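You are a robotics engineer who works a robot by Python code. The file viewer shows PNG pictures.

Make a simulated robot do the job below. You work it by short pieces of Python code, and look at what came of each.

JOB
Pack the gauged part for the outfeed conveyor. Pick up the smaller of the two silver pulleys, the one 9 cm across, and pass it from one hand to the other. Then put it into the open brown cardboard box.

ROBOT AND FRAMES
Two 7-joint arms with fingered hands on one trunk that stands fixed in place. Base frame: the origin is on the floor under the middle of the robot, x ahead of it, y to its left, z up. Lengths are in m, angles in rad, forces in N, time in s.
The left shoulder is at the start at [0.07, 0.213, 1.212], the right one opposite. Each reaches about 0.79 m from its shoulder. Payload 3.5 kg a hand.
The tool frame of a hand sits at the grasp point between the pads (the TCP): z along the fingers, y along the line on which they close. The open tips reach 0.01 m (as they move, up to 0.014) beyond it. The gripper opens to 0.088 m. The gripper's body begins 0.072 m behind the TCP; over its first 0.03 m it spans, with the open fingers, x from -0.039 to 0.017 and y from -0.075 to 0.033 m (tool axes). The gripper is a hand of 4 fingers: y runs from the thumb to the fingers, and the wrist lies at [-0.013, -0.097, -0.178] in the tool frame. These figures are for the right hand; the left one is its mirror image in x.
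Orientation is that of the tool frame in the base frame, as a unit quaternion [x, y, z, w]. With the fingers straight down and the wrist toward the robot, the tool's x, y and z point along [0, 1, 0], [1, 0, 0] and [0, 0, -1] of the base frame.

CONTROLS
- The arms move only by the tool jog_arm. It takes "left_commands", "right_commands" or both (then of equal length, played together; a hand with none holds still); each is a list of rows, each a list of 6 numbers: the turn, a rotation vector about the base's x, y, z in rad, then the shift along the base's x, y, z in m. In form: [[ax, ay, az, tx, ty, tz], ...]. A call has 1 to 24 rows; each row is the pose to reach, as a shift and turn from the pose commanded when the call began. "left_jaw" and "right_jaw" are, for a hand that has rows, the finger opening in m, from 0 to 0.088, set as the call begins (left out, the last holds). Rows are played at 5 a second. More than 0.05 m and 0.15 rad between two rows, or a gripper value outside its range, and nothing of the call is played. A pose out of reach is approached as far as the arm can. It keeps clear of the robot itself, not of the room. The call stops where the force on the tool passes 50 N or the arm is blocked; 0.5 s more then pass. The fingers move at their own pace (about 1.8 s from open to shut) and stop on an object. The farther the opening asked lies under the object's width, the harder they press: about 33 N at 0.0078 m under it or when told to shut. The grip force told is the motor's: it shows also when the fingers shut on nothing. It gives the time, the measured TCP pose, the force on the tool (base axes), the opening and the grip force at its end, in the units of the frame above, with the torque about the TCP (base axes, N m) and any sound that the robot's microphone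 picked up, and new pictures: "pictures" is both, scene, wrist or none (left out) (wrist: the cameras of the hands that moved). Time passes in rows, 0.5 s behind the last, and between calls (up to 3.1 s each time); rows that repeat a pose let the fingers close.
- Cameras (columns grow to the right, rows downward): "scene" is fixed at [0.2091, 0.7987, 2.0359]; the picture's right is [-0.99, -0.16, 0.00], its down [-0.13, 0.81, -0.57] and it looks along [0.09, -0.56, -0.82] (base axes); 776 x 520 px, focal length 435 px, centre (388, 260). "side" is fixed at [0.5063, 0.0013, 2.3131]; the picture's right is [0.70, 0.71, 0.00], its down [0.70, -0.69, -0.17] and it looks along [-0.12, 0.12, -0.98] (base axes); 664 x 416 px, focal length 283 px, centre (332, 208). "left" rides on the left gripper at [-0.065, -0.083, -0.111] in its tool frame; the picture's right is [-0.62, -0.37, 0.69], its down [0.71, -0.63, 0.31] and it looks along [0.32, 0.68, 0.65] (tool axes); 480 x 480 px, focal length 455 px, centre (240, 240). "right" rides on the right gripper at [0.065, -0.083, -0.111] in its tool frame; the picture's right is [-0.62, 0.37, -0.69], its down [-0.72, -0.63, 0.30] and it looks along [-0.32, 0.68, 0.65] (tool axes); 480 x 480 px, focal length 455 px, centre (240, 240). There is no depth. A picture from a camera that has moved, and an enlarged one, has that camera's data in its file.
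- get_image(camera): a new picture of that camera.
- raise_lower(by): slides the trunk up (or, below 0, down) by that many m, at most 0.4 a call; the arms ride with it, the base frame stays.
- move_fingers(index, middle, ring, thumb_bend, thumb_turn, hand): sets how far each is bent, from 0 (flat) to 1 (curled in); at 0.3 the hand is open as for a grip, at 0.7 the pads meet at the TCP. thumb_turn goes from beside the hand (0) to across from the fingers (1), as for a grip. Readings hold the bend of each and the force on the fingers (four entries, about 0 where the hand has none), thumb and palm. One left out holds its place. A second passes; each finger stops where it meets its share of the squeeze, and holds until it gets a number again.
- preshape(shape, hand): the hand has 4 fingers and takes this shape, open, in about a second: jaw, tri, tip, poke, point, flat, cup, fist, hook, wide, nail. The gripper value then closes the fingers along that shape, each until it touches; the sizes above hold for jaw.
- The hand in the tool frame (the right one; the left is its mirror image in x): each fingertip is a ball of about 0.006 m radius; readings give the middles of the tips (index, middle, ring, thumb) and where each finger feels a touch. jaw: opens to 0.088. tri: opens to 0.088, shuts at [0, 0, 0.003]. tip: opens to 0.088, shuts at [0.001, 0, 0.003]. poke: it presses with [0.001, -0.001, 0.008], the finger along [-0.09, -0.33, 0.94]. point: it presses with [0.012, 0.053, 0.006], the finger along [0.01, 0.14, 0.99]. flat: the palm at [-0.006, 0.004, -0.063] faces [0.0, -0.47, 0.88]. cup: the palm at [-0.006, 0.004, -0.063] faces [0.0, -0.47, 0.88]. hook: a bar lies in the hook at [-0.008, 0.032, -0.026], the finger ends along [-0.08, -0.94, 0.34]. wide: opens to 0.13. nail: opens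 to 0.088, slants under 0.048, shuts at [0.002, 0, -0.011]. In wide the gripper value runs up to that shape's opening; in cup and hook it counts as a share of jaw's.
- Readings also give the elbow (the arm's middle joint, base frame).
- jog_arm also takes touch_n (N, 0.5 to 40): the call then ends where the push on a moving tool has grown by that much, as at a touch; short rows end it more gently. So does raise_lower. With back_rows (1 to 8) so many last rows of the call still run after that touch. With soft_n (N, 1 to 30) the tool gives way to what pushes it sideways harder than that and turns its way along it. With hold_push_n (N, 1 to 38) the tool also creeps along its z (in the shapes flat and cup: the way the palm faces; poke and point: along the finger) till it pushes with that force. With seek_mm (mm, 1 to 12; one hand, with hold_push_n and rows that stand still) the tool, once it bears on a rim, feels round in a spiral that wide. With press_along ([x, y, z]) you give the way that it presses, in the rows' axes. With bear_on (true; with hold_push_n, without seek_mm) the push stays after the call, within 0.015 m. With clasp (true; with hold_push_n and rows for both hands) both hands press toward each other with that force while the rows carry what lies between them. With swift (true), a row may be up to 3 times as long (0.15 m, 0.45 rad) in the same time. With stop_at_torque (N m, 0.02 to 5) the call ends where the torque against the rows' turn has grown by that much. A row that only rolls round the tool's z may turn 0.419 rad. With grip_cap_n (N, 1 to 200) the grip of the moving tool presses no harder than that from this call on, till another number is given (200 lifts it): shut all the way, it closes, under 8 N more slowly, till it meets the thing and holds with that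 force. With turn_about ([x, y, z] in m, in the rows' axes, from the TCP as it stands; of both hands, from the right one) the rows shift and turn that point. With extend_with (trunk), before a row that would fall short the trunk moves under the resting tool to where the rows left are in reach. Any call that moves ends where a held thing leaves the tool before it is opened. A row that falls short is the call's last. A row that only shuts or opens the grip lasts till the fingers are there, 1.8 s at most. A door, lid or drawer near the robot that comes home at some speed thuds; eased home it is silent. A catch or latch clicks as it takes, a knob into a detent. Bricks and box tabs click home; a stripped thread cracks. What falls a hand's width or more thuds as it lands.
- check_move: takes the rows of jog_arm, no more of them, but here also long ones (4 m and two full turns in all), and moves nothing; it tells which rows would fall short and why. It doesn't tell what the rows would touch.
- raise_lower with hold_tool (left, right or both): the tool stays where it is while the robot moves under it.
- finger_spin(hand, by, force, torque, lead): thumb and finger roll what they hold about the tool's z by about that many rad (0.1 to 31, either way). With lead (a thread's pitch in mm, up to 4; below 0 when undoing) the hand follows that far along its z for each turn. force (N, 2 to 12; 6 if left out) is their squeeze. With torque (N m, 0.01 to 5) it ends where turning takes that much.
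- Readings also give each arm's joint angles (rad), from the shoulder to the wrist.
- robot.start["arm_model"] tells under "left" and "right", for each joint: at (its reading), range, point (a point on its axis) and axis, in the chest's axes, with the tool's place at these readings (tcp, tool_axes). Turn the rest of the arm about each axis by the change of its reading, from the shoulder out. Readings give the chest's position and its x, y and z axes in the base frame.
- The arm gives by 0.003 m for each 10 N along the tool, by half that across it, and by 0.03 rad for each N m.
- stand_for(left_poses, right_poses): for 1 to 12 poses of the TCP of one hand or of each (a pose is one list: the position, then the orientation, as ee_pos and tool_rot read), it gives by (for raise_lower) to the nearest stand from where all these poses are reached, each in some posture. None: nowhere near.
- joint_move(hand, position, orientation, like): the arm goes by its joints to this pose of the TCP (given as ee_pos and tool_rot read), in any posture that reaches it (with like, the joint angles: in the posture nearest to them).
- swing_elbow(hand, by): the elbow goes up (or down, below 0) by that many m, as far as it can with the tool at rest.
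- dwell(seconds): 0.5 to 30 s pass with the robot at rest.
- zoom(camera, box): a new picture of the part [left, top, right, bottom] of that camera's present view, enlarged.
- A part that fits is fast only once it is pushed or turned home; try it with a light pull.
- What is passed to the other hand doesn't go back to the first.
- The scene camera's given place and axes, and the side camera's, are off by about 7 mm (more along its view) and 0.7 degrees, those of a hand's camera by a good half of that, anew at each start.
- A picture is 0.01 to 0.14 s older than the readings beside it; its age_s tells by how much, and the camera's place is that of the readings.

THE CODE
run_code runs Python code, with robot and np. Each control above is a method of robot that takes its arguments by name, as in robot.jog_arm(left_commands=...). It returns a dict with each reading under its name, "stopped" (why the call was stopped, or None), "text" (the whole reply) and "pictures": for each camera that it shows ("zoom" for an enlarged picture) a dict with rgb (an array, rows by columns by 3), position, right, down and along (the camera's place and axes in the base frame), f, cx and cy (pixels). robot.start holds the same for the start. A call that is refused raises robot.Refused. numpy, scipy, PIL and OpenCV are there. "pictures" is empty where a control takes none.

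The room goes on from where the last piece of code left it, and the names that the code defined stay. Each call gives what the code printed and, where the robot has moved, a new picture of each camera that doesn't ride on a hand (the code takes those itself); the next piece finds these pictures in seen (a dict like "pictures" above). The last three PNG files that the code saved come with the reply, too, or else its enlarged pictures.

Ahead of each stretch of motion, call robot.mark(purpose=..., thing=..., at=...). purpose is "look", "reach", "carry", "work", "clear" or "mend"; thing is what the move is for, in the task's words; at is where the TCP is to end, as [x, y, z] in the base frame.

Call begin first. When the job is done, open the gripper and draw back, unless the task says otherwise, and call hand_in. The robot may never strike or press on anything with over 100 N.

Request:
begin()

```text
The code runs in /workdir/runs/start0.
t: 0.0
left_ee_pos: [0.4439, 0.3462, 1.3989]
left_tool_rot: [0.707, 0.707, -0.001, -0.001]
left_force: [0.1, -0.7, -0.1]
left_wrist_torque: [0.01, -0.02, 0.02]
left_width: 0.0875
left_grip_force: 0.0
left_shape: jaw
left_bend: [0.3, 0.3, 0.3, 0.3, 0.97]
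left_finger forces: [0.0, 0.1, 0.0, 0.0, 0.0, 0.1]
left_fingertips: [[-0.0051, 0.0485, 0.0023], [0.0095, 0.0502, 0.0033], [0.023, 0.0502, -0.0001], [-0.0002, -0.0497, 0.0014]]
left_joint angles: [2.964, -0.023, -0.916, 1.22, -1.283, -0.906, 0.496]
left_elbow: [0.1384, 0.2307, 1.4991]
right_ee_pos: [0.4531, -0.0529, 1.3921]
right_tool_rot: [0.707, 0.707, -0.001, -0.001]
right_force: [0.3, -0.5, 0.4]
right_wrist_torque: [-0.04, -0.02, -0.01]
right_width: 0.0873
right_grip_force: 0.0
right_shape: jaw
right_bend: [0.3, 0.3, 0.3, 0.3, 0.97]
right_finger forces: [0.0, 0.1, 0.1, 0.0, 0.0, 0.0]
right_fingertips: [[0.0057, 0.0491, 0.0018], [-0.0083, 0.0496, 0.003], [-0.0234, 0.05, 0.0004], [-0.0004, -0.0498, 0.0017]]
right_joint angles: [2.944, 0.024, 0.915, 1.227, 1.258, -0.887, -0.475]
right_elbow: [0.1431, -0.1994, 1.498]
trunk travel left (down, up): [-0.775, 0.065]
chest position: [0.0026, 0.0009, 1.2126]
chest axes: [[1.0, 0.0004, -0.0021], [-0.0004, 1.0, -0.0009], [0.0021, 0.0009, 1.0]]
at 0 s; pictures: scene, side
```

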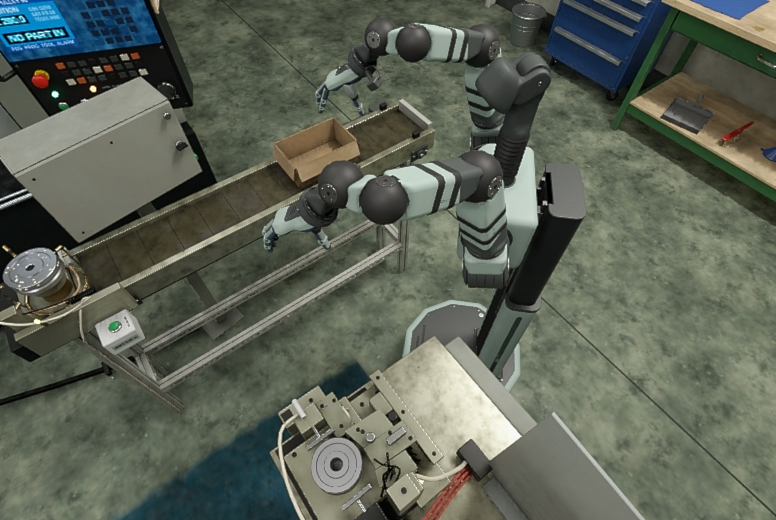

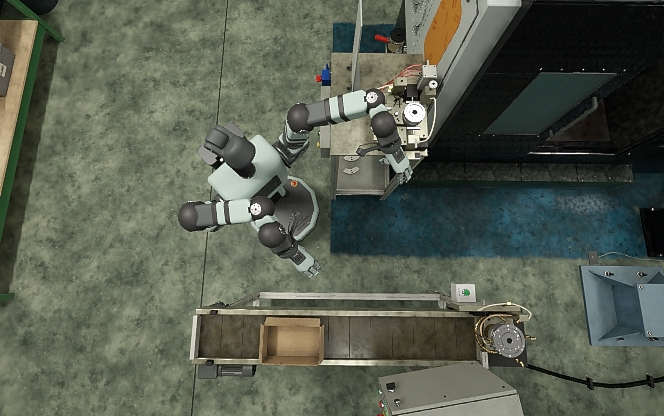

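```python
import json, numpy as np
from PIL import Image
print(robot.start.keys())
print(robot.start['arm_model'])
for k,v in robot.start['pictures'].items():
    print(k,{kk:vv for kk,vv in v.items() if kk!='rgb'})
Z={}
def zoom(cam,box,name):
    r=robot.zoom(camera=cam,box=box)
    p=r['pictures']['zoom']; Z[name]=p
    Image.fromarray(p['rgb']).save(name+'.png')
    print(name,p['rgb'].shape,{kk:vv for kk,vv in p.items() if kk!='rgb'})
    return p
zoom('scene',[270,400,400,520],'s_p1')
zoom('side',[380,75,450,145],'d_p1')
zoom('scene',[0,225,100,325],'s_p2')
```

```text
dict_keys(['stopped', 'text', 't', 'left_ee_pos', 'left_tool_rot', 'left_force', 'left_wrist_torque', 'left_width', 'left_grip_force', 'left_shape', 'left_bend', 'left_finger forces', 'left_fingertips', 'left_joint angles', 'left_elbow', 'right_ee_pos', 'right_tool_rot', 'right_force', 'right_wrist_torque', 'right_width', 'right_grip_force', 'right_shape', 'right_bend', 'right_finger forces', 'right_fingertips', 'right_joint angles', 'right_elbow', 'trunk travel left (down, up)', 'chest position', 'chest axes', 'pictures', 'arm_model'])
{'left': {'at': [2.96374, -0.02217, -0.91612, 1.21929, -1.28317, -0.906, 0.49637], 'range': [[-1.15192, 2.96706], [-0.40143, 2.56563], [-2.56563, 2.56563], [0.03491, 2.51327], [-1.46608, 1.46608], [-2.00713, 2.00713], [-3.00197, 3.00197]], 'point': [[0.0674, 0.1443, 0.0004], [0.0674, 0.2118, 0.0005], [0.0829, 0.2098, 0.0876], [0.1364, 0.228, 0.2884], [0.2738, 0.3827, 0.3727], [0.3407, 0.3557, 0.3674], [0.3739, 0.3557, 0.3236]], 'axis': [[0.0, -1.0, -0.0009], [-0.9846, -0.0002, 0.1748], [-0.1747, 0.0229, -0.9843], [-0.7787, 0.6086, 0.1524], [-0.0435, -0.2947, 0.9546], [-0.3792, -0.8791, -0.2886], [-0.6044, -0.0009, 0.7967]], 'slides': [False, False, False, False, False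, False, False], 'tcp': [0.4381, 0.3432, 0.1899], 'tool_axes': [[-0.0003, 1.0, 0.0009], [1.0, 0.0003, 0.0032], [0.0032, 0.0009, -1.0]]}, 'right': {'at': [2.94402, 0.02461, 0.9142, 1.22784, 1.25873, -0.88628, -0.4756], 'range': [[-1.15192, 2.96706], [-0.40143, 2.56563], [-2.56563, 2.56563], [0.03491, 2.51327], [-1.46608, 1.46608], [-2.00713, 2.00713], [-3.00197, 3.00197]], 'point': [[0.0674, -0.1465, 0.0002], [0.0674, -0.2139, 0.0001], [0.0846, -0.2162, 0.0869], [0.1421, -0.1986, 0.2866], [0.2818, -0.0436, 0.3668], [0.3491, -0.0692, 0.3604], [0.3823, -0.0692, 0.3166]], 'axis': [[0.0, -1.0, -0.0009], [0.981, 0.0002, -0.1942], [0.1941, -0.0255, 0.9806], [-0.7741, 0.6101, 0.1691], [0.0199, 0.2904, -0.9567], [-0.3645, -0.8889, -0.2774], [0.6041, 0.001, -0.7969]], 'slides': [False, False, False, False, False, False, False], 'tcp': [0.4465, -0.0564, 0.1829], 'tool_axes': [[-0.0004, 1.0, 0.0009], [1.0, 0.0004, 0.0029], [0.0029, 0.0009, -1.0]]}}
scene {'position': array([0.2091, 0.7987, 2.0359]), 'right': array([-0.9868, -0.1618,  0.    ]), 'down': array([-0.1331,  0.8123, -0.5679]), 'along': array([ 0.0919, -0.5604, -0.8231]), 'f': 435.1, 'cx': 388.0, 'cy': 260.0, 'age_s': 0.028}
right {'position': array([0.3689, 0.0104, 1.5043]), 'right': array([ 0.3693, -0.6191,  0.6931]), 'down': array([-0.6311, -0.7145, -0.302 ]), 'along': array([ 0.6821, -0.3259, -0.6546]), 'f': 455.4, 'cx': 240.0, 'cy': 240.0, 'age_s': 0.039}
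left {'position': array([0.3624, 0.2805, 1.5087]), 'right': array([-0.3692, -0.6201, -0.6923]), 'down': array([-0.6293,  0.7149, -0.3049]), 'along': array([ 0.6839,  0.3231, -0.6541]), 'f': 455.4, 'cx': 240.0, 'cy': 240.0, 'age_s': 0.015}
side {'position': array([5.0630e-01, 1.3000e-03, 2.3131e+00]), 'right': array([0.6991, 0.715 , 0.    ]), 'down': array([ 0.7042, -0.6886, -0.1729]), 'along': array([-0.1236,  0.1209, -0.9849]), 'f': 283.4, 'cx': 332.0, 'cy': 208.0, 'age_s': 0.031}
s_p1 (520, 776, 3) {'position': array([0.2091, 0.7987, 2.0359]), 'right': array([-0.9868, -0.1618,  0.    ]), 'down': array([-0.1331,  0.8123, -0.5679]), 'along': array([ 0.0919, -0.5604, -0.8231]), 'f': 1885.5, 'cx': 617.7, 'cy': -606.7, 'age_s': 0.028}
d_p1 (416, 664, 3) {'position': array([5.0630e-01, 1.3000e-03, 2.3131e+00]), 'right': array([0.6991, 0.715 , 0.    ]), 'down': array([ 0.7042, -0.6886, -0.1729]), 'along': array([-0.1236,  0.1209, -0.9849]), 'f': 1684.1, 'cx': -161.3, 'cy': 790.4, 'age_s': 0.031}
s_p2 (520, 776, 3) {'position': array([0.2091, 0.7987, 2.0359]), 'right': array([-0.9868, -0.1618,  0.    ]), 'down': array([-0.1331,  0.8123, -0.5679]), 'along': array([ 0.0919, -0.5604, -0.8231]), 'f': 2262.6, 'cx': 2017.6, 'cy': 182.0, 'age_s': 0.028}
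at 0 s; pictures: s_p1.png, d_p1.png, s_p2.png
```

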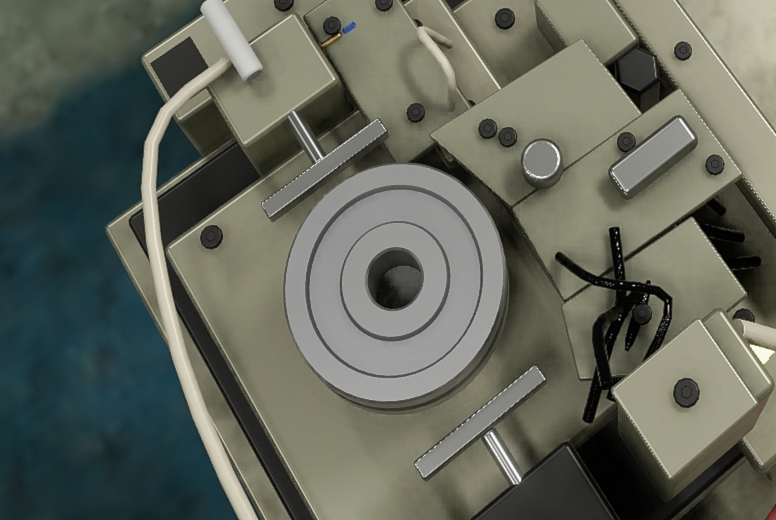

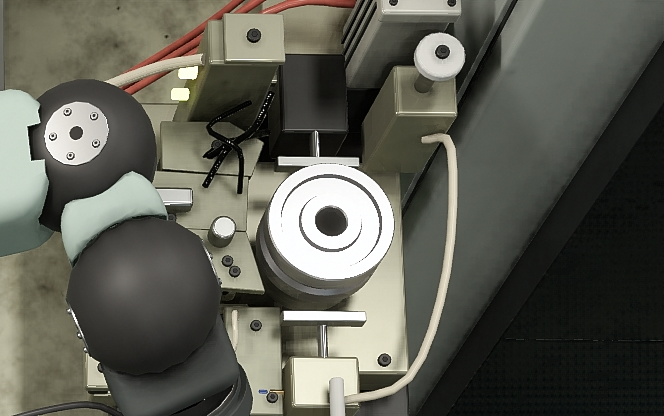

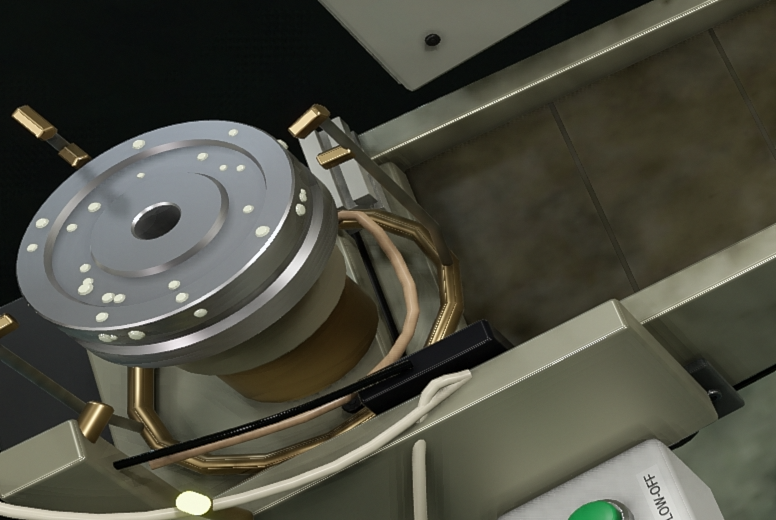

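```python
def ray(p,u,v):
    d=np.array(p['along'])+np.array(p['right'])*(u-p['cx'])/p['f']+np.array(p['down'])*(v-p['cy'])/p['f']
    return np.array(p['position']),d/np.linalg.norm(d)
def tri(*obs):
    A=np.zeros((3,3));b=np.zeros(3);rs=[ray(*o) for o in obs]
    for o,d in rs:
        M=np.eye(3)-np.outer(d,d);A+=M;b+=M@o
    x=np.linalg.solve(A,b)
    return x,[float(np.linalg.norm(np.cross(x-o,d))) for o,d in rs]
def onz(p,u,v,z):
    o,d=ray(p,u,v);return o+d*(z-o[2])/d[2]
def proj(p,X):
    r=np.array(X)-p['position'];z=r@p['along']
    return np.array([p['cx']+p['f']*(r@p['right'])/z,p['cy']+p['f']*(r@p['down'])/z])
np.set_printoptions(precision=4,suppress=True)
c,e=tri((Z['s_p1'],395,279),(Z['d_p1'],331,220));print(c,e)
for u,v in [(285,290),(503,275),(396,163),(392,402)]:
    x=onz(Z['s_p1'],u,v,c[2]);print(x,np.linalg.norm(x-c))
for u,v in [(268,222),(394,220),(331,164),(328,280)]:
    x=onz(Z['d_p1'],u,v,c[2]);print(x,np.linalg.norm(x-c))
print('knob',tri((Z['s_p1'],541,159),(Z['d_p1'],224,228)))
print('post screw',tri((Z['s_p1'],686,391),(Z['d_p1'],254,35)))
print('plate screw',tri((Z['s_p1'],211,236),(Z['d_p1'],384,359)))
print('bar1',tri((Z['s_p1'],266,211),(Z['d_p1'],365,318)),tri((Z['s_p1'],382,126),(Z['d_p1'],283,317)))
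print('bar2',tri((Z['s_p1'],420,470),(Z['d_p1'],359,161)),tri((Z['s_p1'],540,373),(Z['d_p1'],279,160)))
zoom('scene',[260,100,380,200],'s_box')
zoom('side',[240,295,350,385],'d_box')
zoom('side',[465,300,545,380],'d_p2')
```

```text
[0.3189 0.6762 1.204 ] [0.0016479506963140678, 0.0016479506963140668]
[0.3634 0.688  1.204 ] 0.04594867265642411
[0.2776 0.6683 1.204 ] 0.04206582641589089
[0.3302 0.6333 1.204 ] 0.0443698830558433
[0.3116 0.7201 1.204 ] 0.04452585172039001
[0.2872 0.6424 1.204 ] 0.04640518658068947
[0.3487 0.7075 1.204 ] 0.04324913711809492
[0.288  0.7073 1.204 ] 0.04384531188906551
[0.347  0.6404 1.204 ] 0.04553508317948711
knob (array([0.2692, 0.6201, 1.199 ]), [0.0019500586750782515, 0.0019500586750781906])
post screw (array([0.198 , 0.7042, 1.2614]), [0.0013251559183304624, 0.0013251559183303293])
plate screw (array([0.4114, 0.6625, 1.1388]), [0.0021965878082844253, 0.0021965878082843425])
bar1 (array([0.3831, 0.655 , 1.1757]), [0.0016593993652709183, 0.0016593993652708908]) (array([0.3418, 0.613 , 1.1763]), [0.002140653312202607, 0.0021406533122024654])
bar2 (array([0.2971, 0.739 , 1.1807]), [0.0010486207388870842, 0.0010486207388868158]) (array([0.2562, 0.6975, 1.1812]), [0.0014564036554071394, 0.0014564036554072233])
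s_box (520, 776, 3) {'position': array([0.2091, 0.7987, 2.0359]), 'right': array([-0.9868, -0.1618,  0.    ]), 'down': array([-0.1331,  0.8123, -0.5679]), 'along': array([ 0.0919, -0.5604, -0.8231]), 'f': 2262.6, 'cx': 741.6, 'cy': 832.0, 'age_s': 0.028}
d_box (416, 664, 3) {'position': array([0.5063, 0.0013, 2.3131]), 'right': array([0.6991, 0.715 , 0.    ]), 'down': array([ 0.7042, -0.6886, -0.1729]), 'along': array([-0.1236,  0.1209, -0.9849]), 'f': 1309.9, 'cx': 503.0, 'cy': -402.1, 'age_s': 0.031}
d_p2 (416, 664, 3) {'position': array([0.5063, 0.0013, 2.3131]), 'right': array([0.6991, 0.715 , 0.    ]), 'down': array([ 0.7042, -0.6886, -0.1729]), 'along': array([-0.1236,  0.1209, -0.9849]), 'f': 1473.6, 'cx': -567.6, 'cy': -478.4, 'age_s': 0.031}
at 0 s; pictures: s_box.png, d_box.png, d_p2.png
```

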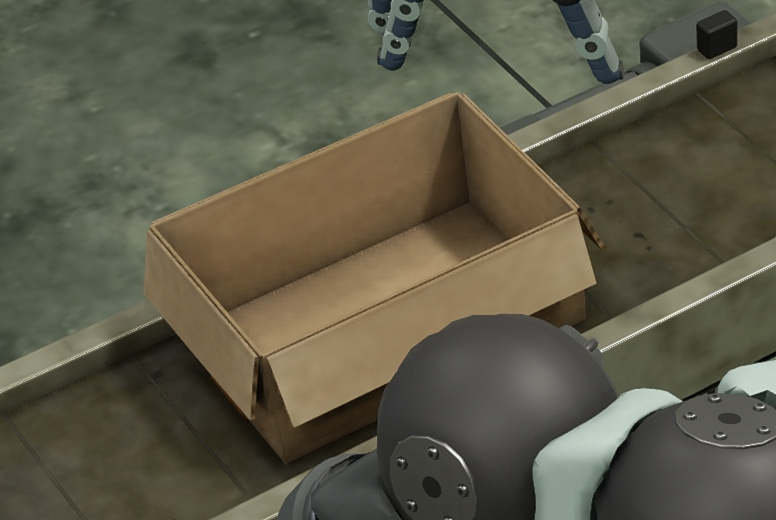

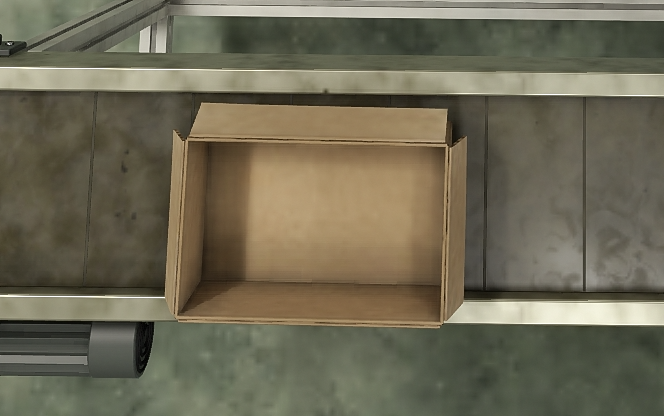

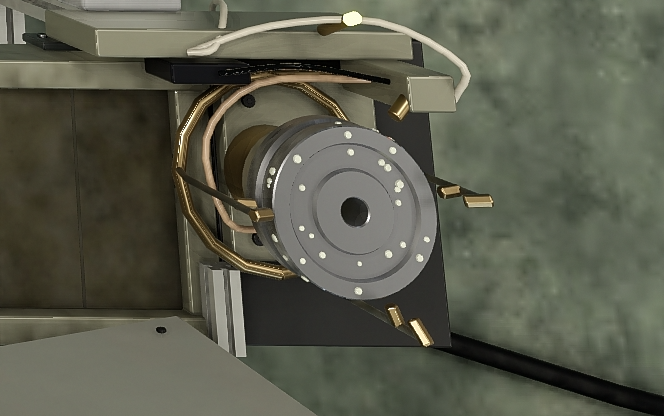

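```python
im=np.hstack([robot.start['pictures']['left']['rgb'],robot.start['pictures']['right']['rgb']]);Image.fromarray(im).save('hands.png')
zoom('scene',[240,330,530,520],'s_st')
zoom('side',[300,20,500,210],'d_st')
```

```text
s_st (520, 776, 3) {'position': array([0.2091, 0.7987, 2.0359]), 'right': array([-0.9868, -0.1618,  0.    ]), 'down': array([-0.1331,  0.8123, -0.5679]), 'along': array([ 0.0919, -0.5604, -0.8231]), 'f': 1164.3, 'cx': 396.0, 'cy': -175.7, 'age_s': 0.028}
d_st (416, 664, 3) {'position': array([0.5063, 0.0013, 2.3131]), 'right': array([0.6991, 0.715 , 0.    ]), 'down': array([ 0.7042, -0.6886, -0.1729]), 'along': array([-0.1236,  0.1209, -0.9849]), 'f': 620.5, 'cx': 183.1, 'cy': 411.6, 'age_s': 0.031}
at 0 s; pictures: hands.png, s_st.png, d_st.png
```

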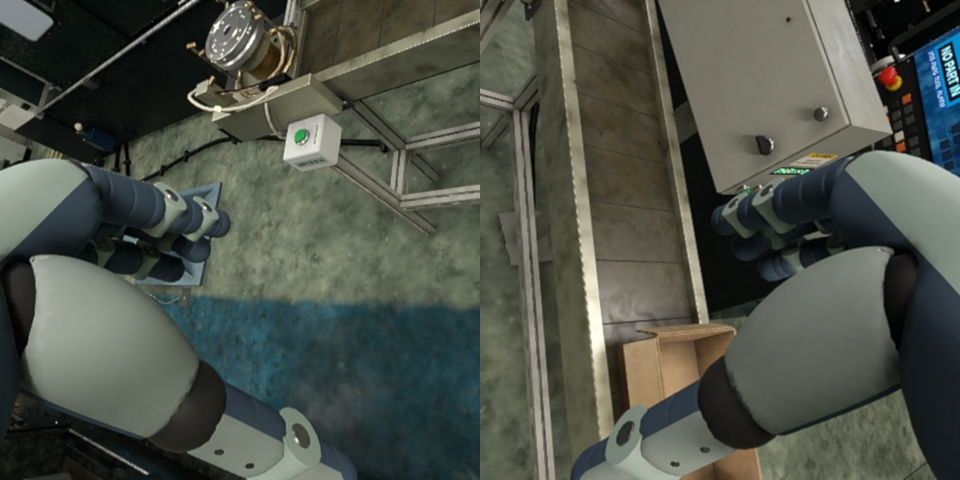

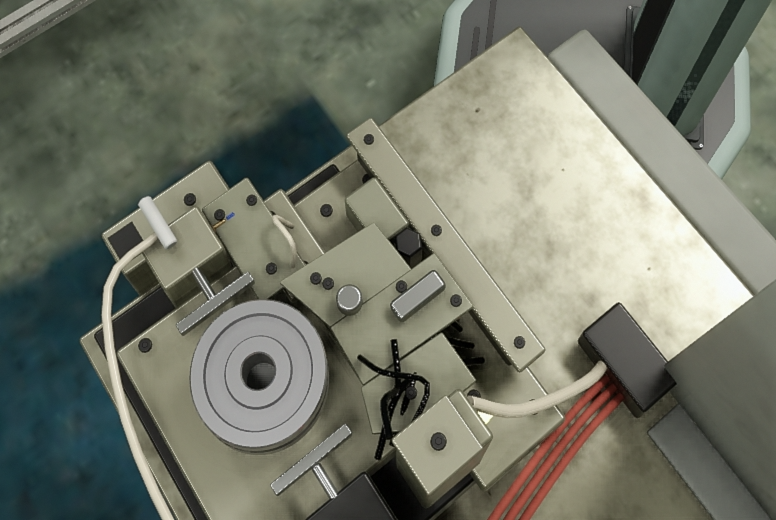

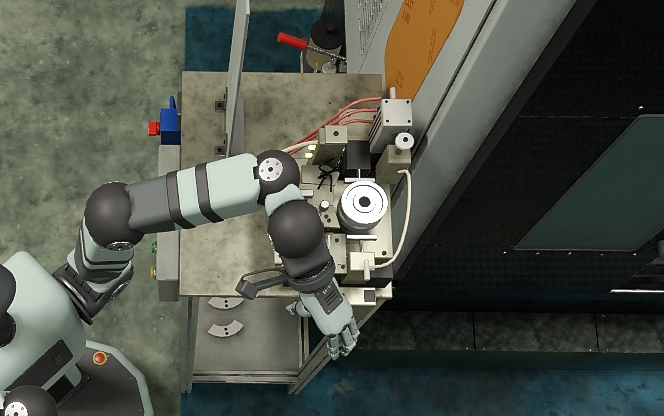

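```python
c2,e=tri((Z['s_p2'],156,221),(Z['d_p2'],355,212));print('p2',c2,e)
for u,v in [(271,212),(438,215),(352,124),(358,300)]:
    x=onz(Z['d_p2'],u,v,c2[2]);print(x,np.linalg.norm(x-c2))
S,D=Z['s_box'],Z['d_box']
B=[tri((S,152,226),(D,442,324)),tri((S,459,95),(D,177,319)),tri((S,578,209),(D,186,138)),tri((S,262,358),(D,448,145))]
for b in B:print(b)
print('floor',tri((S,469,203),(D,201,281)))
print(np.mean([b[0] for b in B],0))
zoom('side',[398,95,430,133],'d_p1b')
zoom('scene',[305,432,370,500],'s_p1b')
zoom('side',[385,40,455,110],'d_st2')
```

```text
p2 [1.2858 0.3002 1.0337] [0.0062859508414553214, 0.006285950841454904]
[1.2315 0.2476 1.0337] 0.07560914333572442
[1.328  0.343  1.0337] 0.06016868233694642
[1.2342 0.3474 1.0337] 0.06997704397449561
[1.3236 0.2465 1.0337] 0.06565229878678924
(array([ 0.8028, -0.3568,  0.9847]), [0.009268715791258507, 0.009268715791258654])
(array([ 0.6262, -0.5315,  0.9845]), [0.009754813261457444, 0.009754813261457364])
(array([ 0.5128, -0.4152,  0.9921]), [0.010223888278375465, 0.010223888278375505])
(array([ 0.6915, -0.2425,  0.9859]), [0.00859454792907494, 0.008594547929075004])
floor (array([ 0.6261, -0.5284,  0.8887]), [0.011365083485840331, 0.011365083485840654])
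[ 0.6583 -0.3865  0.9868]
d_p1b (416, 664, 3) {'position': array([0.5063, 0.0013, 2.3131]), 'right': array([0.6991, 0.715 , 0.    ]), 'down': array([ 0.7042, -0.6886, -0.1729]), 'along': array([-0.1236,  0.1209, -0.9849]), 'f': 3102.3, 'cx': -565.7, 'cy': 1237.1, 'age_s': 0.031}
s_p1b (520, 776, 3) {'position': array([0.2091, 0.7987, 2.0359]), 'right': array([-0.9868, -0.1618,  0.    ]), 'down': array([-0.1331,  0.8123, -0.5679]), 'along': array([ 0.0919, -0.5604, -0.8231]), 'f': 3327.4, 'cx': 774.2, 'cy': -1315.3, 'age_s': 0.028}
d_st2 (416, 664, 3) {'position': array([0.5063, 0.0013, 2.3131]), 'right': array([0.6991, 0.715 , 0.    ]), 'down': array([ 0.7042, -0.6886, -0.1729]), 'along': array([-0.1236,  0.1209, -0.9849]), 'f': 1684.1, 'cx': -191.0, 'cy': 998.4, 'age_s': 0.031}
at 0 s; pictures: d_p1b.png, s_p1b.png, d_st2.png
```

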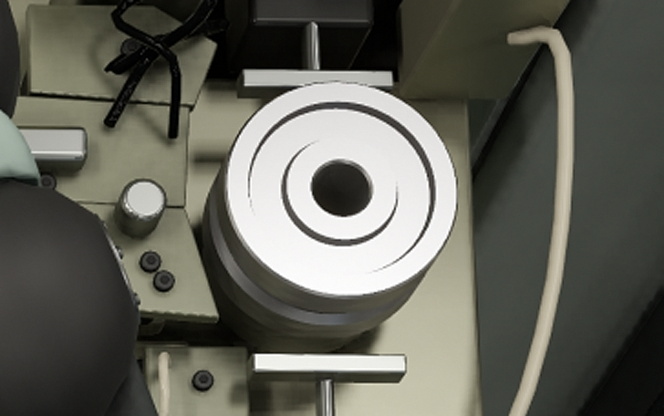

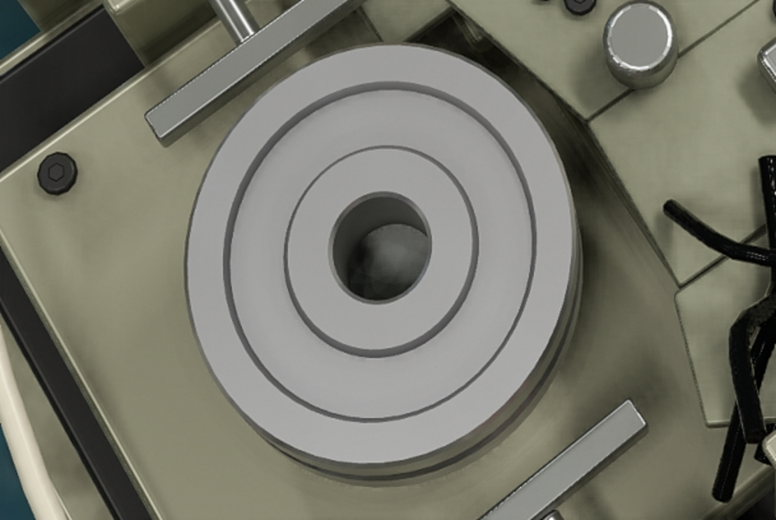

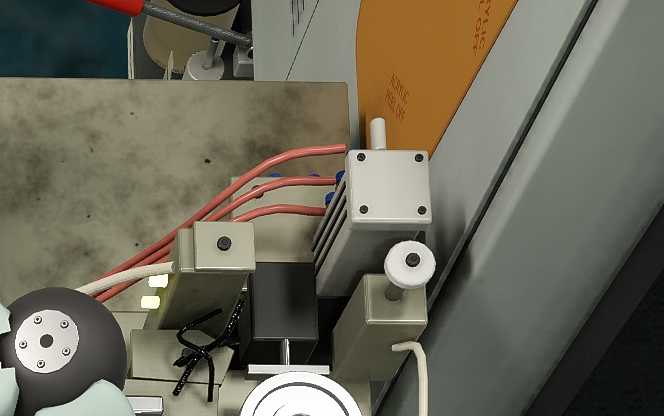

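```python
import cv2
def circ(c,r,n=90):
    t=np.linspace(0,2*np.pi,n);return np.array(c)+np.c_[r*np.cos(t),r*np.sin(t),0*t]
def overlay(p,curves,name,scale=2):
    im=cv2.resize(np.ascontiguousarray(p['rgb']),None,fx=scale,fy=scale,interpolation=cv2.INTER_CUBIC)
    for X,col in curves:
        pts=np.array([proj(p,x) for x in X])*scale
        if len(pts)==1: cv2.circle(im,tuple(pts[0].round().astype(int)),4,col,1)
        else: cv2.polylines(im,[pts.round().astype(np.int32)],False,col,1,cv2.LINE_AA)
    Image.fromarray(im).save(name+'.png')
p=Z['d_p1b']
cd=onz(p,341,188,1.204);print(cd)
overlay(p,[(circ(cd-[0,0,h],0.0445),col) for h,col in [(0,(255,0,0)),(0.01,(0,255,0)),(0.02,(0,0,255)),(0.03,(255,255,0)),(0.04,(255,0,255))]],'ov1')
p=Z['s_p1b']
cs=onz(p,382,246,1.204);print(cs)
overlay(p,[(circ(cs-[0,0,h],0.0445),col) for h,col in [(0,(255,0,0)),(0.02,(0,0,255)),(0.04,(255,0,255))]],'ov2',1.5)
zoom('scene',[290,455,440,520],'s_st3')
```

```text
[0.3178 0.675  1.204 ]
[0.3204 0.6764 1.204 ]
s_st3 (520, 776, 3) {'position': array([0.2091, 0.7987, 2.0359]), 'right': array([-0.9868, -0.1618,  0.    ]), 'down': array([-0.1331,  0.8123, -0.5679]), 'along': array([ 0.0919, -0.5604, -0.8231]), 'f': 2251.0, 'cx': 507.0, 'cy': -825.1, 'age_s': 0.028}
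at 0 s; pictures: ov1.png, ov2.png, s_st3.png
```

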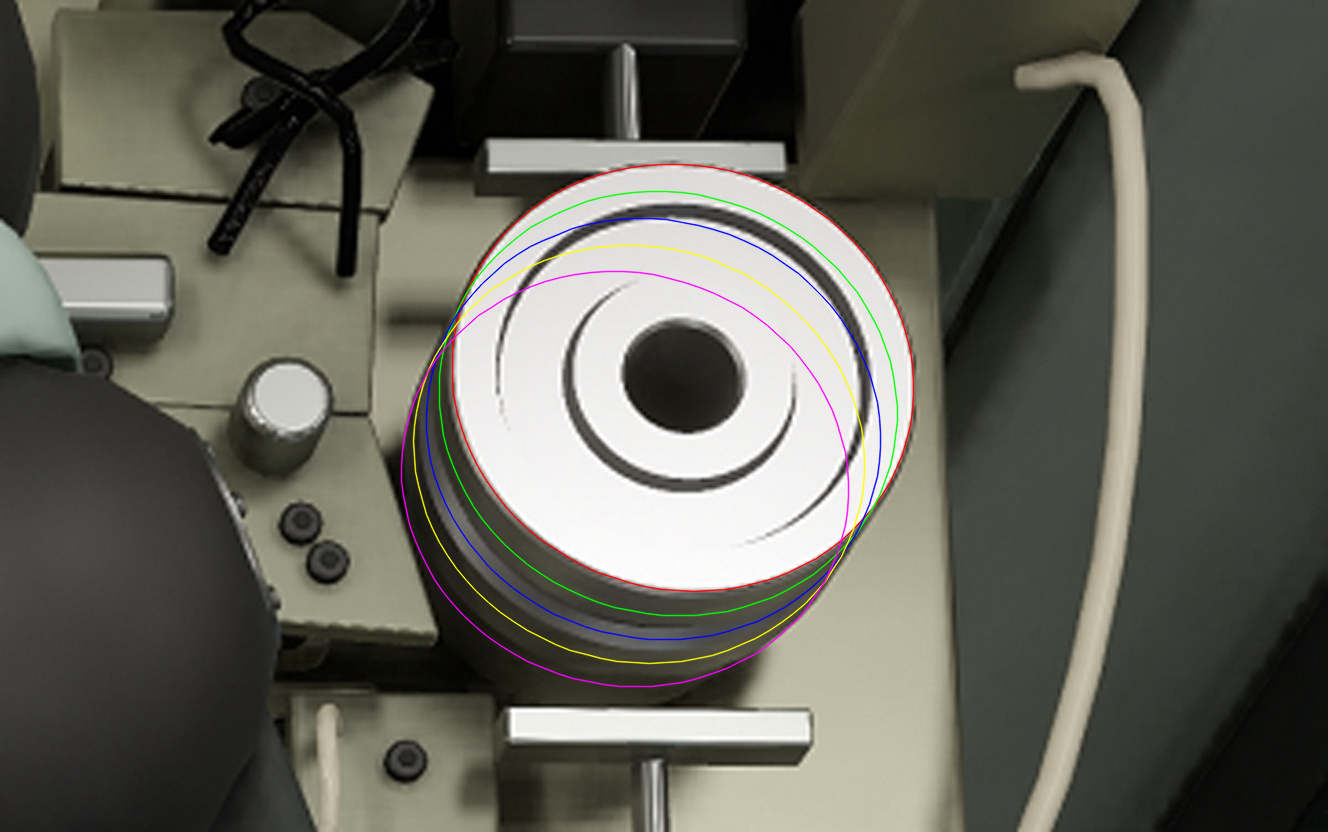

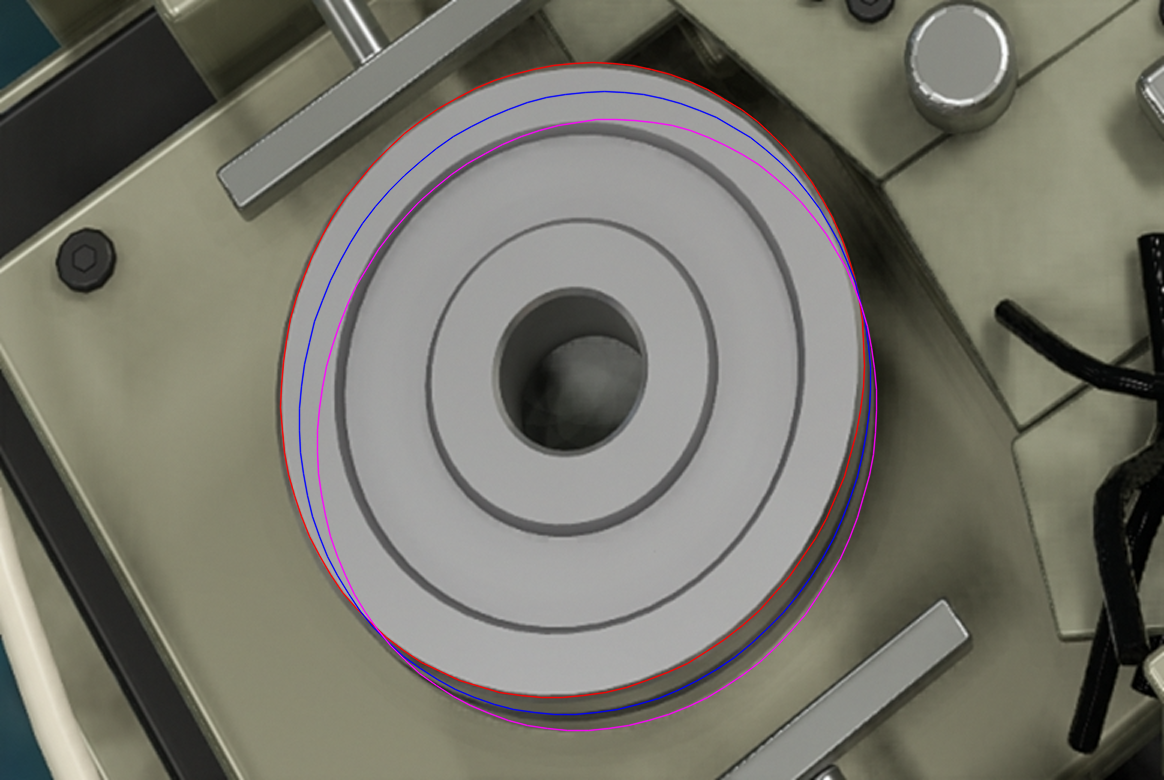

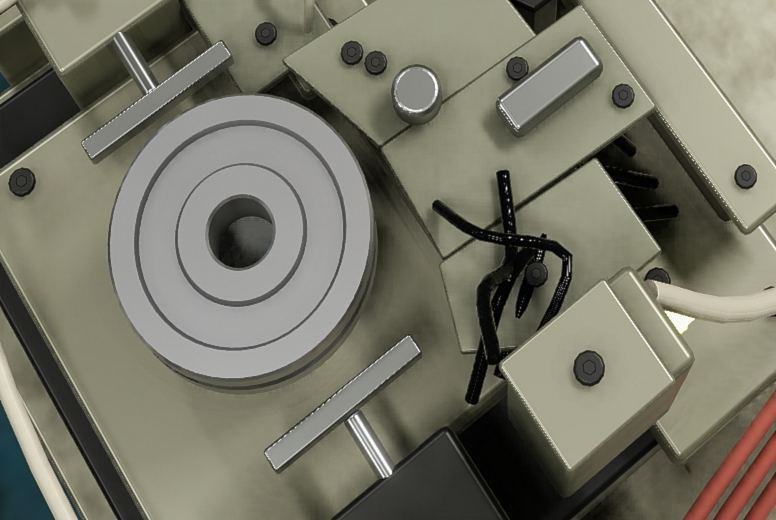

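```python
zoom('scene',[305,55,395,125],'s_rh')
zoom('scene',[252,190,342,260],'s_lh')
zoom('side',[275,235,335,285],'d_rh')
P0=robot.start['pictures']
from scipy.spatial.transform import Rotation as R
for h,n in (('right','s_rh'),('left','s_lh'),('right','d_rh')):
    Rm=R.from_quat(robot.start[h+'_tool_rot'])
    tips=Rm.apply(robot.start[h+'_fingertips'])+robot.start[h+'_ee_pos']
    overlay(Z[n],[([t],(255,0,0)) for t in tips],'ov_'+n,1.5)
U=np.array([0.702,0.712,0]);V=np.array([0.712,-0.702,0])
def uvz(X):
    d=np.array(X)-c; return np.array([d@U,d@V,X[2]])
# cable by epipolar search
cs_pts=[(228,65),(175,100),(150,160),(153,240),(166,330),(200,420),(245,515)]
cd_pts=np.array([(345,398),(385,392),(412,378),(432,335),(445,270),(452,200),(450,150),(445,139),(424,139)],float)
cd_d=np.vstack([np.linspace(a,b,30) for a,b in zip(cd_pts[:-1],cd_pts[1:])])
for q in cs_pts:
    res=[tri((Z['s_p1'],*q),(Z['d_p1'],*w)) for w in cd_d]
    er=np.array([abs(r[1][0]-0.0017) for r in res]); 
    print(q,[ (uvz(res[i][0]),round(er[i],4)) for i in np.argsort(er)[:3]])
print('vblock',uvz(tri((Z['s_p1'],433,136),(Z['d_p1'],264,292))[0]),uvz(tri((Z['s_p1'],513,207),(Z['d_p1'],246,230))[0]))
print('blk cable',uvz(tri((Z['s_p1'],559,257),(Z['d_p1'],240,191))[0]),uvz(tri((Z['s_p1'],615,230),(Z['d_p1'],205,185))[0]))
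print('plunger block',uvz(tri((Z['s_p1'],254,73),(Z['d_p1'],336,380))[0]))
for z in (1.2,1.23,1.26,1.29,1.32):
    print(z,'post top corners',uvz(onz(Z['d_p1'],394,122,z)),uvz(onz(Z['d_p1'],456,122,z)),'knob',uvz(onz(Z['d_p1'],440,55,z)))
print('post foot',uvz(onz(Z['d_p1'],362,172,1.138)))
```

```text
s_rh (520, 776, 3) {'position': array([0.2091, 0.7987, 2.0359]), 'right': array([-0.9868, -0.1618,  0.    ]), 'down': array([-0.1331,  0.8123, -0.5679]), 'along': array([ 0.0919, -0.5604, -0.8231]), 'f': 3232.3, 'cx': 670.3, 'cy': 1522.9, 'age_s': 0.028}
s_lh (520, 776, 3) {'position': array([0.2091, 0.7987, 2.0359]), 'right': array([-0.9868, -0.1618,  0.    ]), 'down': array([-0.1331,  0.8123, -0.5679]), 'along': array([ 0.0919, -0.5604, -0.8231]), 'f': 3232.3, 'cx': 1064.0, 'cy': 520.0, 'age_s': 0.028}
d_rh (416, 664, 3) {'position': array([0.5063, 0.0013, 2.3131]), 'right': array([0.6991, 0.715 , 0.    ]), 'down': array([ 0.7042, -0.6886, -0.1729]), 'along': array([-0.1236,  0.1209, -0.9849]), 'f': 2357.7, 'cx': 556.6, 'cy': -224.6, 'age_s': 0.031}
(228, 65) [(array([0.0118, 0.0509, 1.3918]), np.float64(0.0)), (array([0.0129, 0.1226, 1.178 ]), np.float64(0.0)), (array([0.0119, 0.051 , 1.3916]), np.float64(0.0001))]
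(175, 100) [(array([0.0417, 0.1189, 1.195 ]), np.float64(0.0)), (array([0.0389, 0.1208, 1.1851]), np.float64(0.0)), (array([0.0335, 0.07  , 1.3364]), np.float64(0.0))]
(150, 160) [(array([0.0555, 0.0843, 1.2505]), np.float64(0.0)), (array([0.06  , 0.1075, 1.1776]), np.float64(0.0)), (array([0.0558, 0.085 , 1.2486]), np.float64(0.0001))]
(153, 240) [(array([0.075 , 0.0815, 1.166 ]), np.float64(0.0)), (array([0.0749, 0.0811, 1.1676]), np.float64(0.0)), (array([0.0728, 0.0735, 1.194 ]), np.float64(0.0))]
(166, 330) [(array([0.0933, 0.0638, 1.0983]), np.float64(0.0)), (array([0.0932, 0.0634, 1.1001]), np.float64(0.0)), (array([0.088 , 0.0493, 1.1579]), np.float64(0.0001))]
(200, 420) [(array([0.0978, 0.0168, 1.1372]), np.float64(0.0)), (array([0.0902, 0.0063, 1.1829]), np.float64(0.0001)), (array([0.1068, 0.0409, 1.01  ]), np.float64(0.0001))]
(245, 515) [(array([ 0.0966, -0.0293,  1.1682]), np.float64(0.0)), (array([ 0.091 , -0.0347,  1.1945]), np.float64(0.0001)), (array([0.1204, 0.0084, 0.9247]), np.float64(0.0001))]
vblock [-0.0437  0.0432  1.1805] [-0.0556 -0.0021  1.1852]
blk cable [-0.0598 -0.0302  1.1893] [-0.0848 -0.0353  1.1884]
plunger block [0.005  0.1112 1.1824]
1.2 post top corners [ 0.0487 -0.0793  1.2   ] [ 0.0934 -0.0795  1.2   ] knob [ 0.0849 -0.1326  1.2   ]
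1.23 post top corners [ 0.038  -0.0608  1.23  ] [ 0.0815 -0.061   1.23  ] knob [ 0.0732 -0.1127  1.23  ]
1.26 post top corners [ 0.0273 -0.0423  1.26  ] [ 0.0696 -0.0425  1.26  ] knob [ 0.0616 -0.0927  1.26  ]
1.29 post top corners [ 0.0165 -0.0238  1.29  ] [ 0.0576 -0.024   1.29  ] knob [ 0.0499 -0.0728  1.29  ]
1.32 post top corners [ 0.0058 -0.0053  1.32  ] [ 0.0457 -0.0055  1.32  ] knob [ 0.0382 -0.0528  1.32  ]
post foot [ 0.0444 -0.0761  1.138 ]
at 0 s; pictures: ov_s_rh.png, ov_s_lh.png, ov_d_rh.png
```

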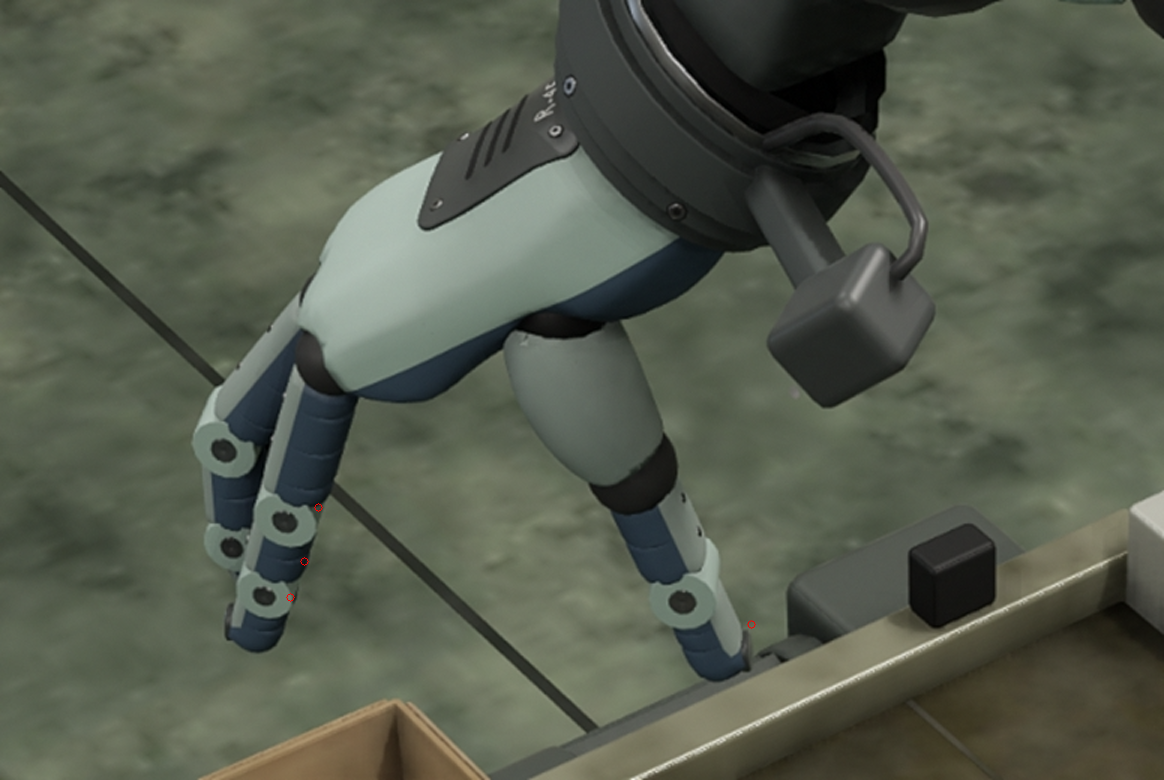

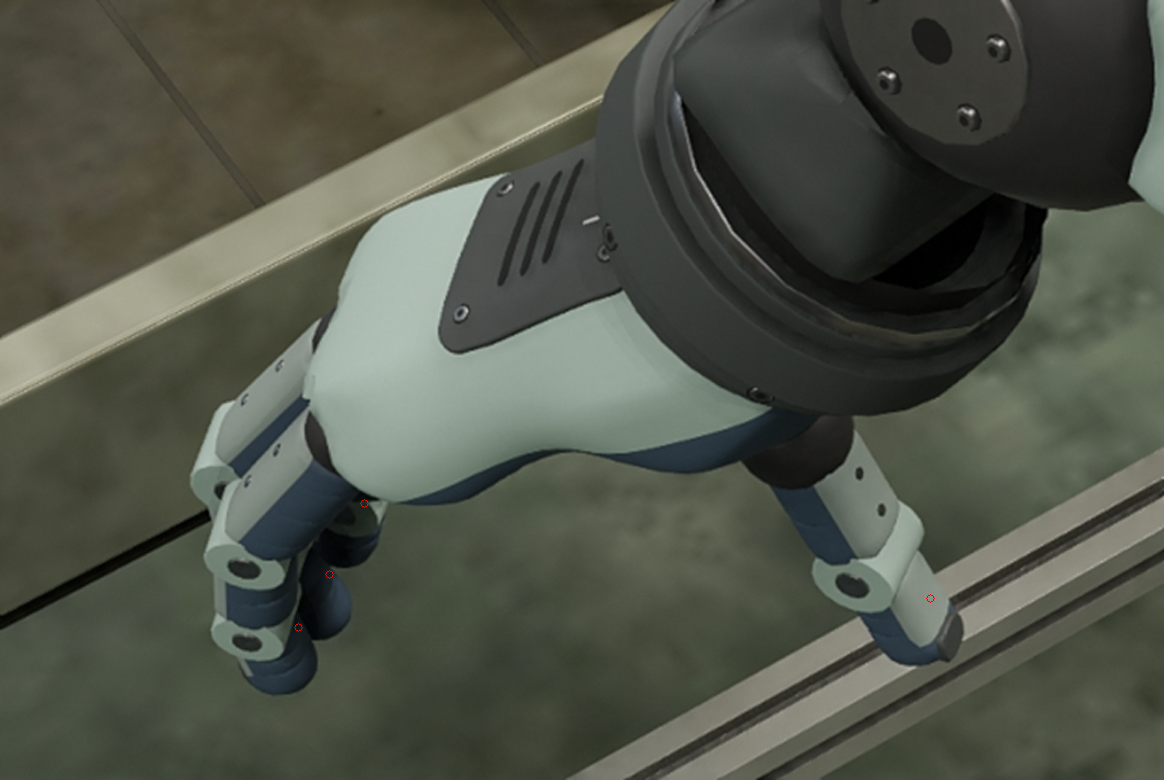

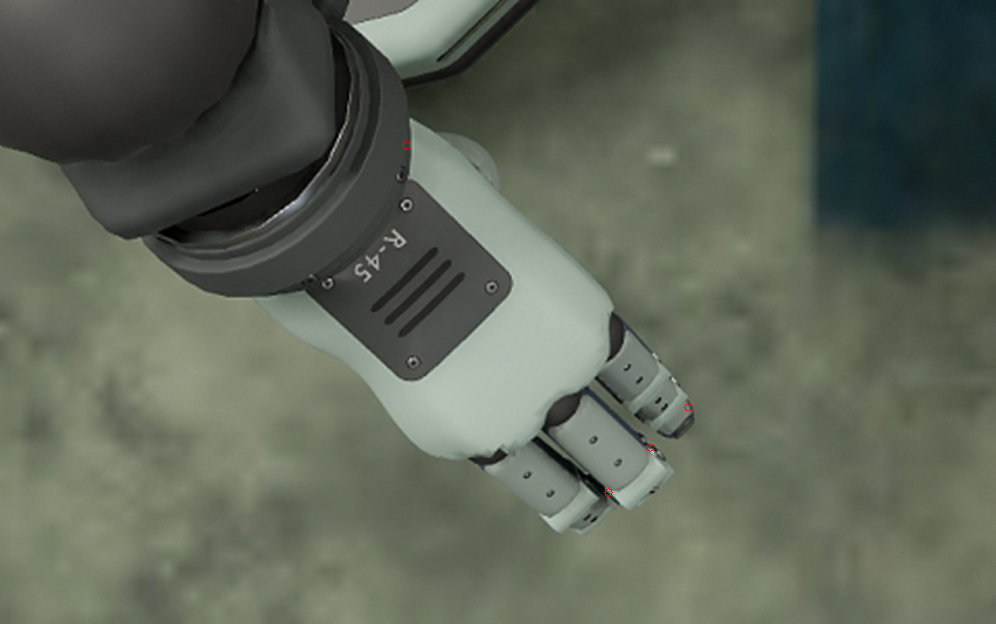

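```python
zoom('side',[380,0,600,215],'d_wall')
pd=P0['side']
for z in (0,0.1):
    print(z,[uvz(onz(pd,u,v,z)) for u,v in [(420,186),(600,186),(430,163),(600,165)]])
AM=robot.start['arm_model']
chest_p=np.array(robot.start['chest position']); chest_R=np.array(robot.start['chest axes']).T
def fk(h,q,cp=None,full=False):
    m=AM[h];Rm=np.eye(3);t=np.zeros(3);pts=[];axs=[]
    for i in range(7):
        a=np.array(m['axis'][i]);a/=np.linalg.norm(a);p=np.array(m['point'][i])
        pts.append(Rm@p+t);axs.append(Rm@a)
        Ri=R.from_rotvec(a*(q[i]-m['at'][i])).as_matrix()
        t=Rm@(p-Ri@p)+t;Rm=Rm@Ri
    cp=chest_p if cp is None else cp
    P=chest_R@(Rm@np.array(m['tcp'])+t)+cp;Rt=chest_R@Rm@np.array(m['tool_axes']).T
    if full:return P,Rt,np.array(pts)@chest_R.T+cp,np.array(axs)@chest_R.T
    return P,Rt
for h in ('left','right'):
    print(fk(h,robot.start[h+'_joint angles'],full=True))
    print(fk(h,np.zeros(7),full=True))
```

```text
d_wall (416, 664, 3) {'position': array([0.5063, 0.0013, 2.3131]), 'right': array([0.6991, 0.715 , 0.    ]), 'down': array([ 0.7042, -0.6886, -0.1729]), 'along': array([-0.1236,  0.1209, -0.9849]), 'f': 548.3, 'cx': 26.3, 'cy': 402.5, 'age_s': 0.031}
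0 [array([0.3878, 0.0105, 0.    ]), array([1.8999, 0.0041, 0.    ]), array([ 0.4831, -0.1917,  0.    ]), array([ 1.9292, -0.18  ,  0.    ])]
0.1 [array([0.356 , 0.0362, 0.1   ]), array([1.8027, 0.0302, 0.1   ]), array([ 0.4471, -0.1572,  0.1   ]), array([ 1.8307, -0.146 ,  0.1   ])]
(array([0.4409, 0.3442, 1.4013]), array([[-0.0004,  1.    ,  0.001 ],
       [ 1.    ,  0.0004,  0.0005],
       [ 0.0005,  0.001 , -1.    ]]), array([[0.0699, 0.1452, 1.2127],
       [0.0699, 0.2127, 1.2128],
       [0.0856, 0.2107, 1.2998],
       [0.1394, 0.229 , 1.5005],
       [0.277 , 0.3838, 1.5844],
       [0.3439, 0.3568, 1.579 ],
       [0.377 , 0.3568, 1.5351]]), array([[ 0.0004, -1.    ,  0.    ],
       [-0.9843, -0.0004,  0.1766],
       [-0.1765,  0.0228, -0.984 ],
       [-0.7785,  0.6085,  0.1538],
       [-0.0413, -0.2941,  0.9549],
       [-0.3795, -0.8795, -0.2872],
       [-0.6026, -0.0006,  0.798 ]]))
(array([0.0404, 0.2003, 0.4235]), array([[-0.0005,  0.7987, -0.6017],
       [ 1.    ,  0.0005, -0.0001],
       [ 0.0002, -0.6017, -0.7987]]), array([[0.0699, 0.1452, 1.2127],
       [0.0699, 0.2127, 1.2127],
       [0.0699, 0.2128, 1.1242],
       [0.041 , 0.2128, 0.9176],
       [0.07  , 0.2128, 0.6961],
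       [0.07  , 0.213 , 0.6237],
       [0.07  , 0.2129, 0.5688]]), array([[ 0.0004, -1.    ,  0.    ],
       [ 1.    ,  0.0004,  0.    ],
       [-0.0001, -0.0002,  1.    ],
       [-0.0004,  1.    ,  0.0001],
       [ 1.    ,  0.0004,  0.0002],
       [ 0.0004, -1.    , -0.0002],
       [-0.0002, -0.0002,  1.    ]]))
(array([ 0.4494, -0.0545,  1.3948]), array([[-0.002 ,  1.    ,  0.0009],
       [ 1.    ,  0.002 ,  0.0008],
       [ 0.0008,  0.0009, -1.    ]]), array([[ 0.0701, -0.1456,  1.2128],
       [ 0.0701, -0.213 ,  1.2128],
       [ 0.0875, -0.2151,  1.2995],
       [ 0.1454, -0.1972,  1.4991],
       [ 0.285 , -0.042 ,  1.5789],
       [ 0.3524, -0.0675,  1.5725],
       [ 0.3855, -0.0674,  1.5286]]), array([[ 0.0004, -1.    ,  0.    ],
       [ 0.9806,  0.0004, -0.1963],
       [ 0.1962, -0.0239,  0.9803],
       [-0.7745,  0.6093,  0.1699],
       [ 0.018 ,  0.2898, -0.9569],
       [-0.3632, -0.8898, -0.2763],
       [ 0.6025,  0.0019, -0.7981]]))
(array([ 0.0406, -0.2004,  0.4235]), array([[-0.0004,  0.7988, -0.6016],
       [ 1.    ,  0.0003, -0.0002],
       [ 0.    , -0.6016, -0.7988]]), array([[ 0.0701, -0.1456,  1.2128],
       [ 0.0701, -0.213 ,  1.2128],
       [ 0.0701, -0.213 ,  1.1243],
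       [ 0.0412, -0.213 ,  0.9178],
       [ 0.0702, -0.213 ,  0.6961],
       [ 0.0702, -0.213 ,  0.6238],
       [ 0.0702, -0.2131,  0.5688]]), array([[ 0.0004, -1.    ,  0.    ],
       [-1.    , -0.0004, -0.    ],
       [ 0.0001, -0.    , -1.    ],
       [-0.0004,  1.    , -0.    ],
       [-1.    , -0.0004, -0.0002],
       [ 0.0004, -1.    , -0.    ],
       [ 0.0002,  0.    , -1.    ]]))
at 0 s; pictures: d_wall.png
```

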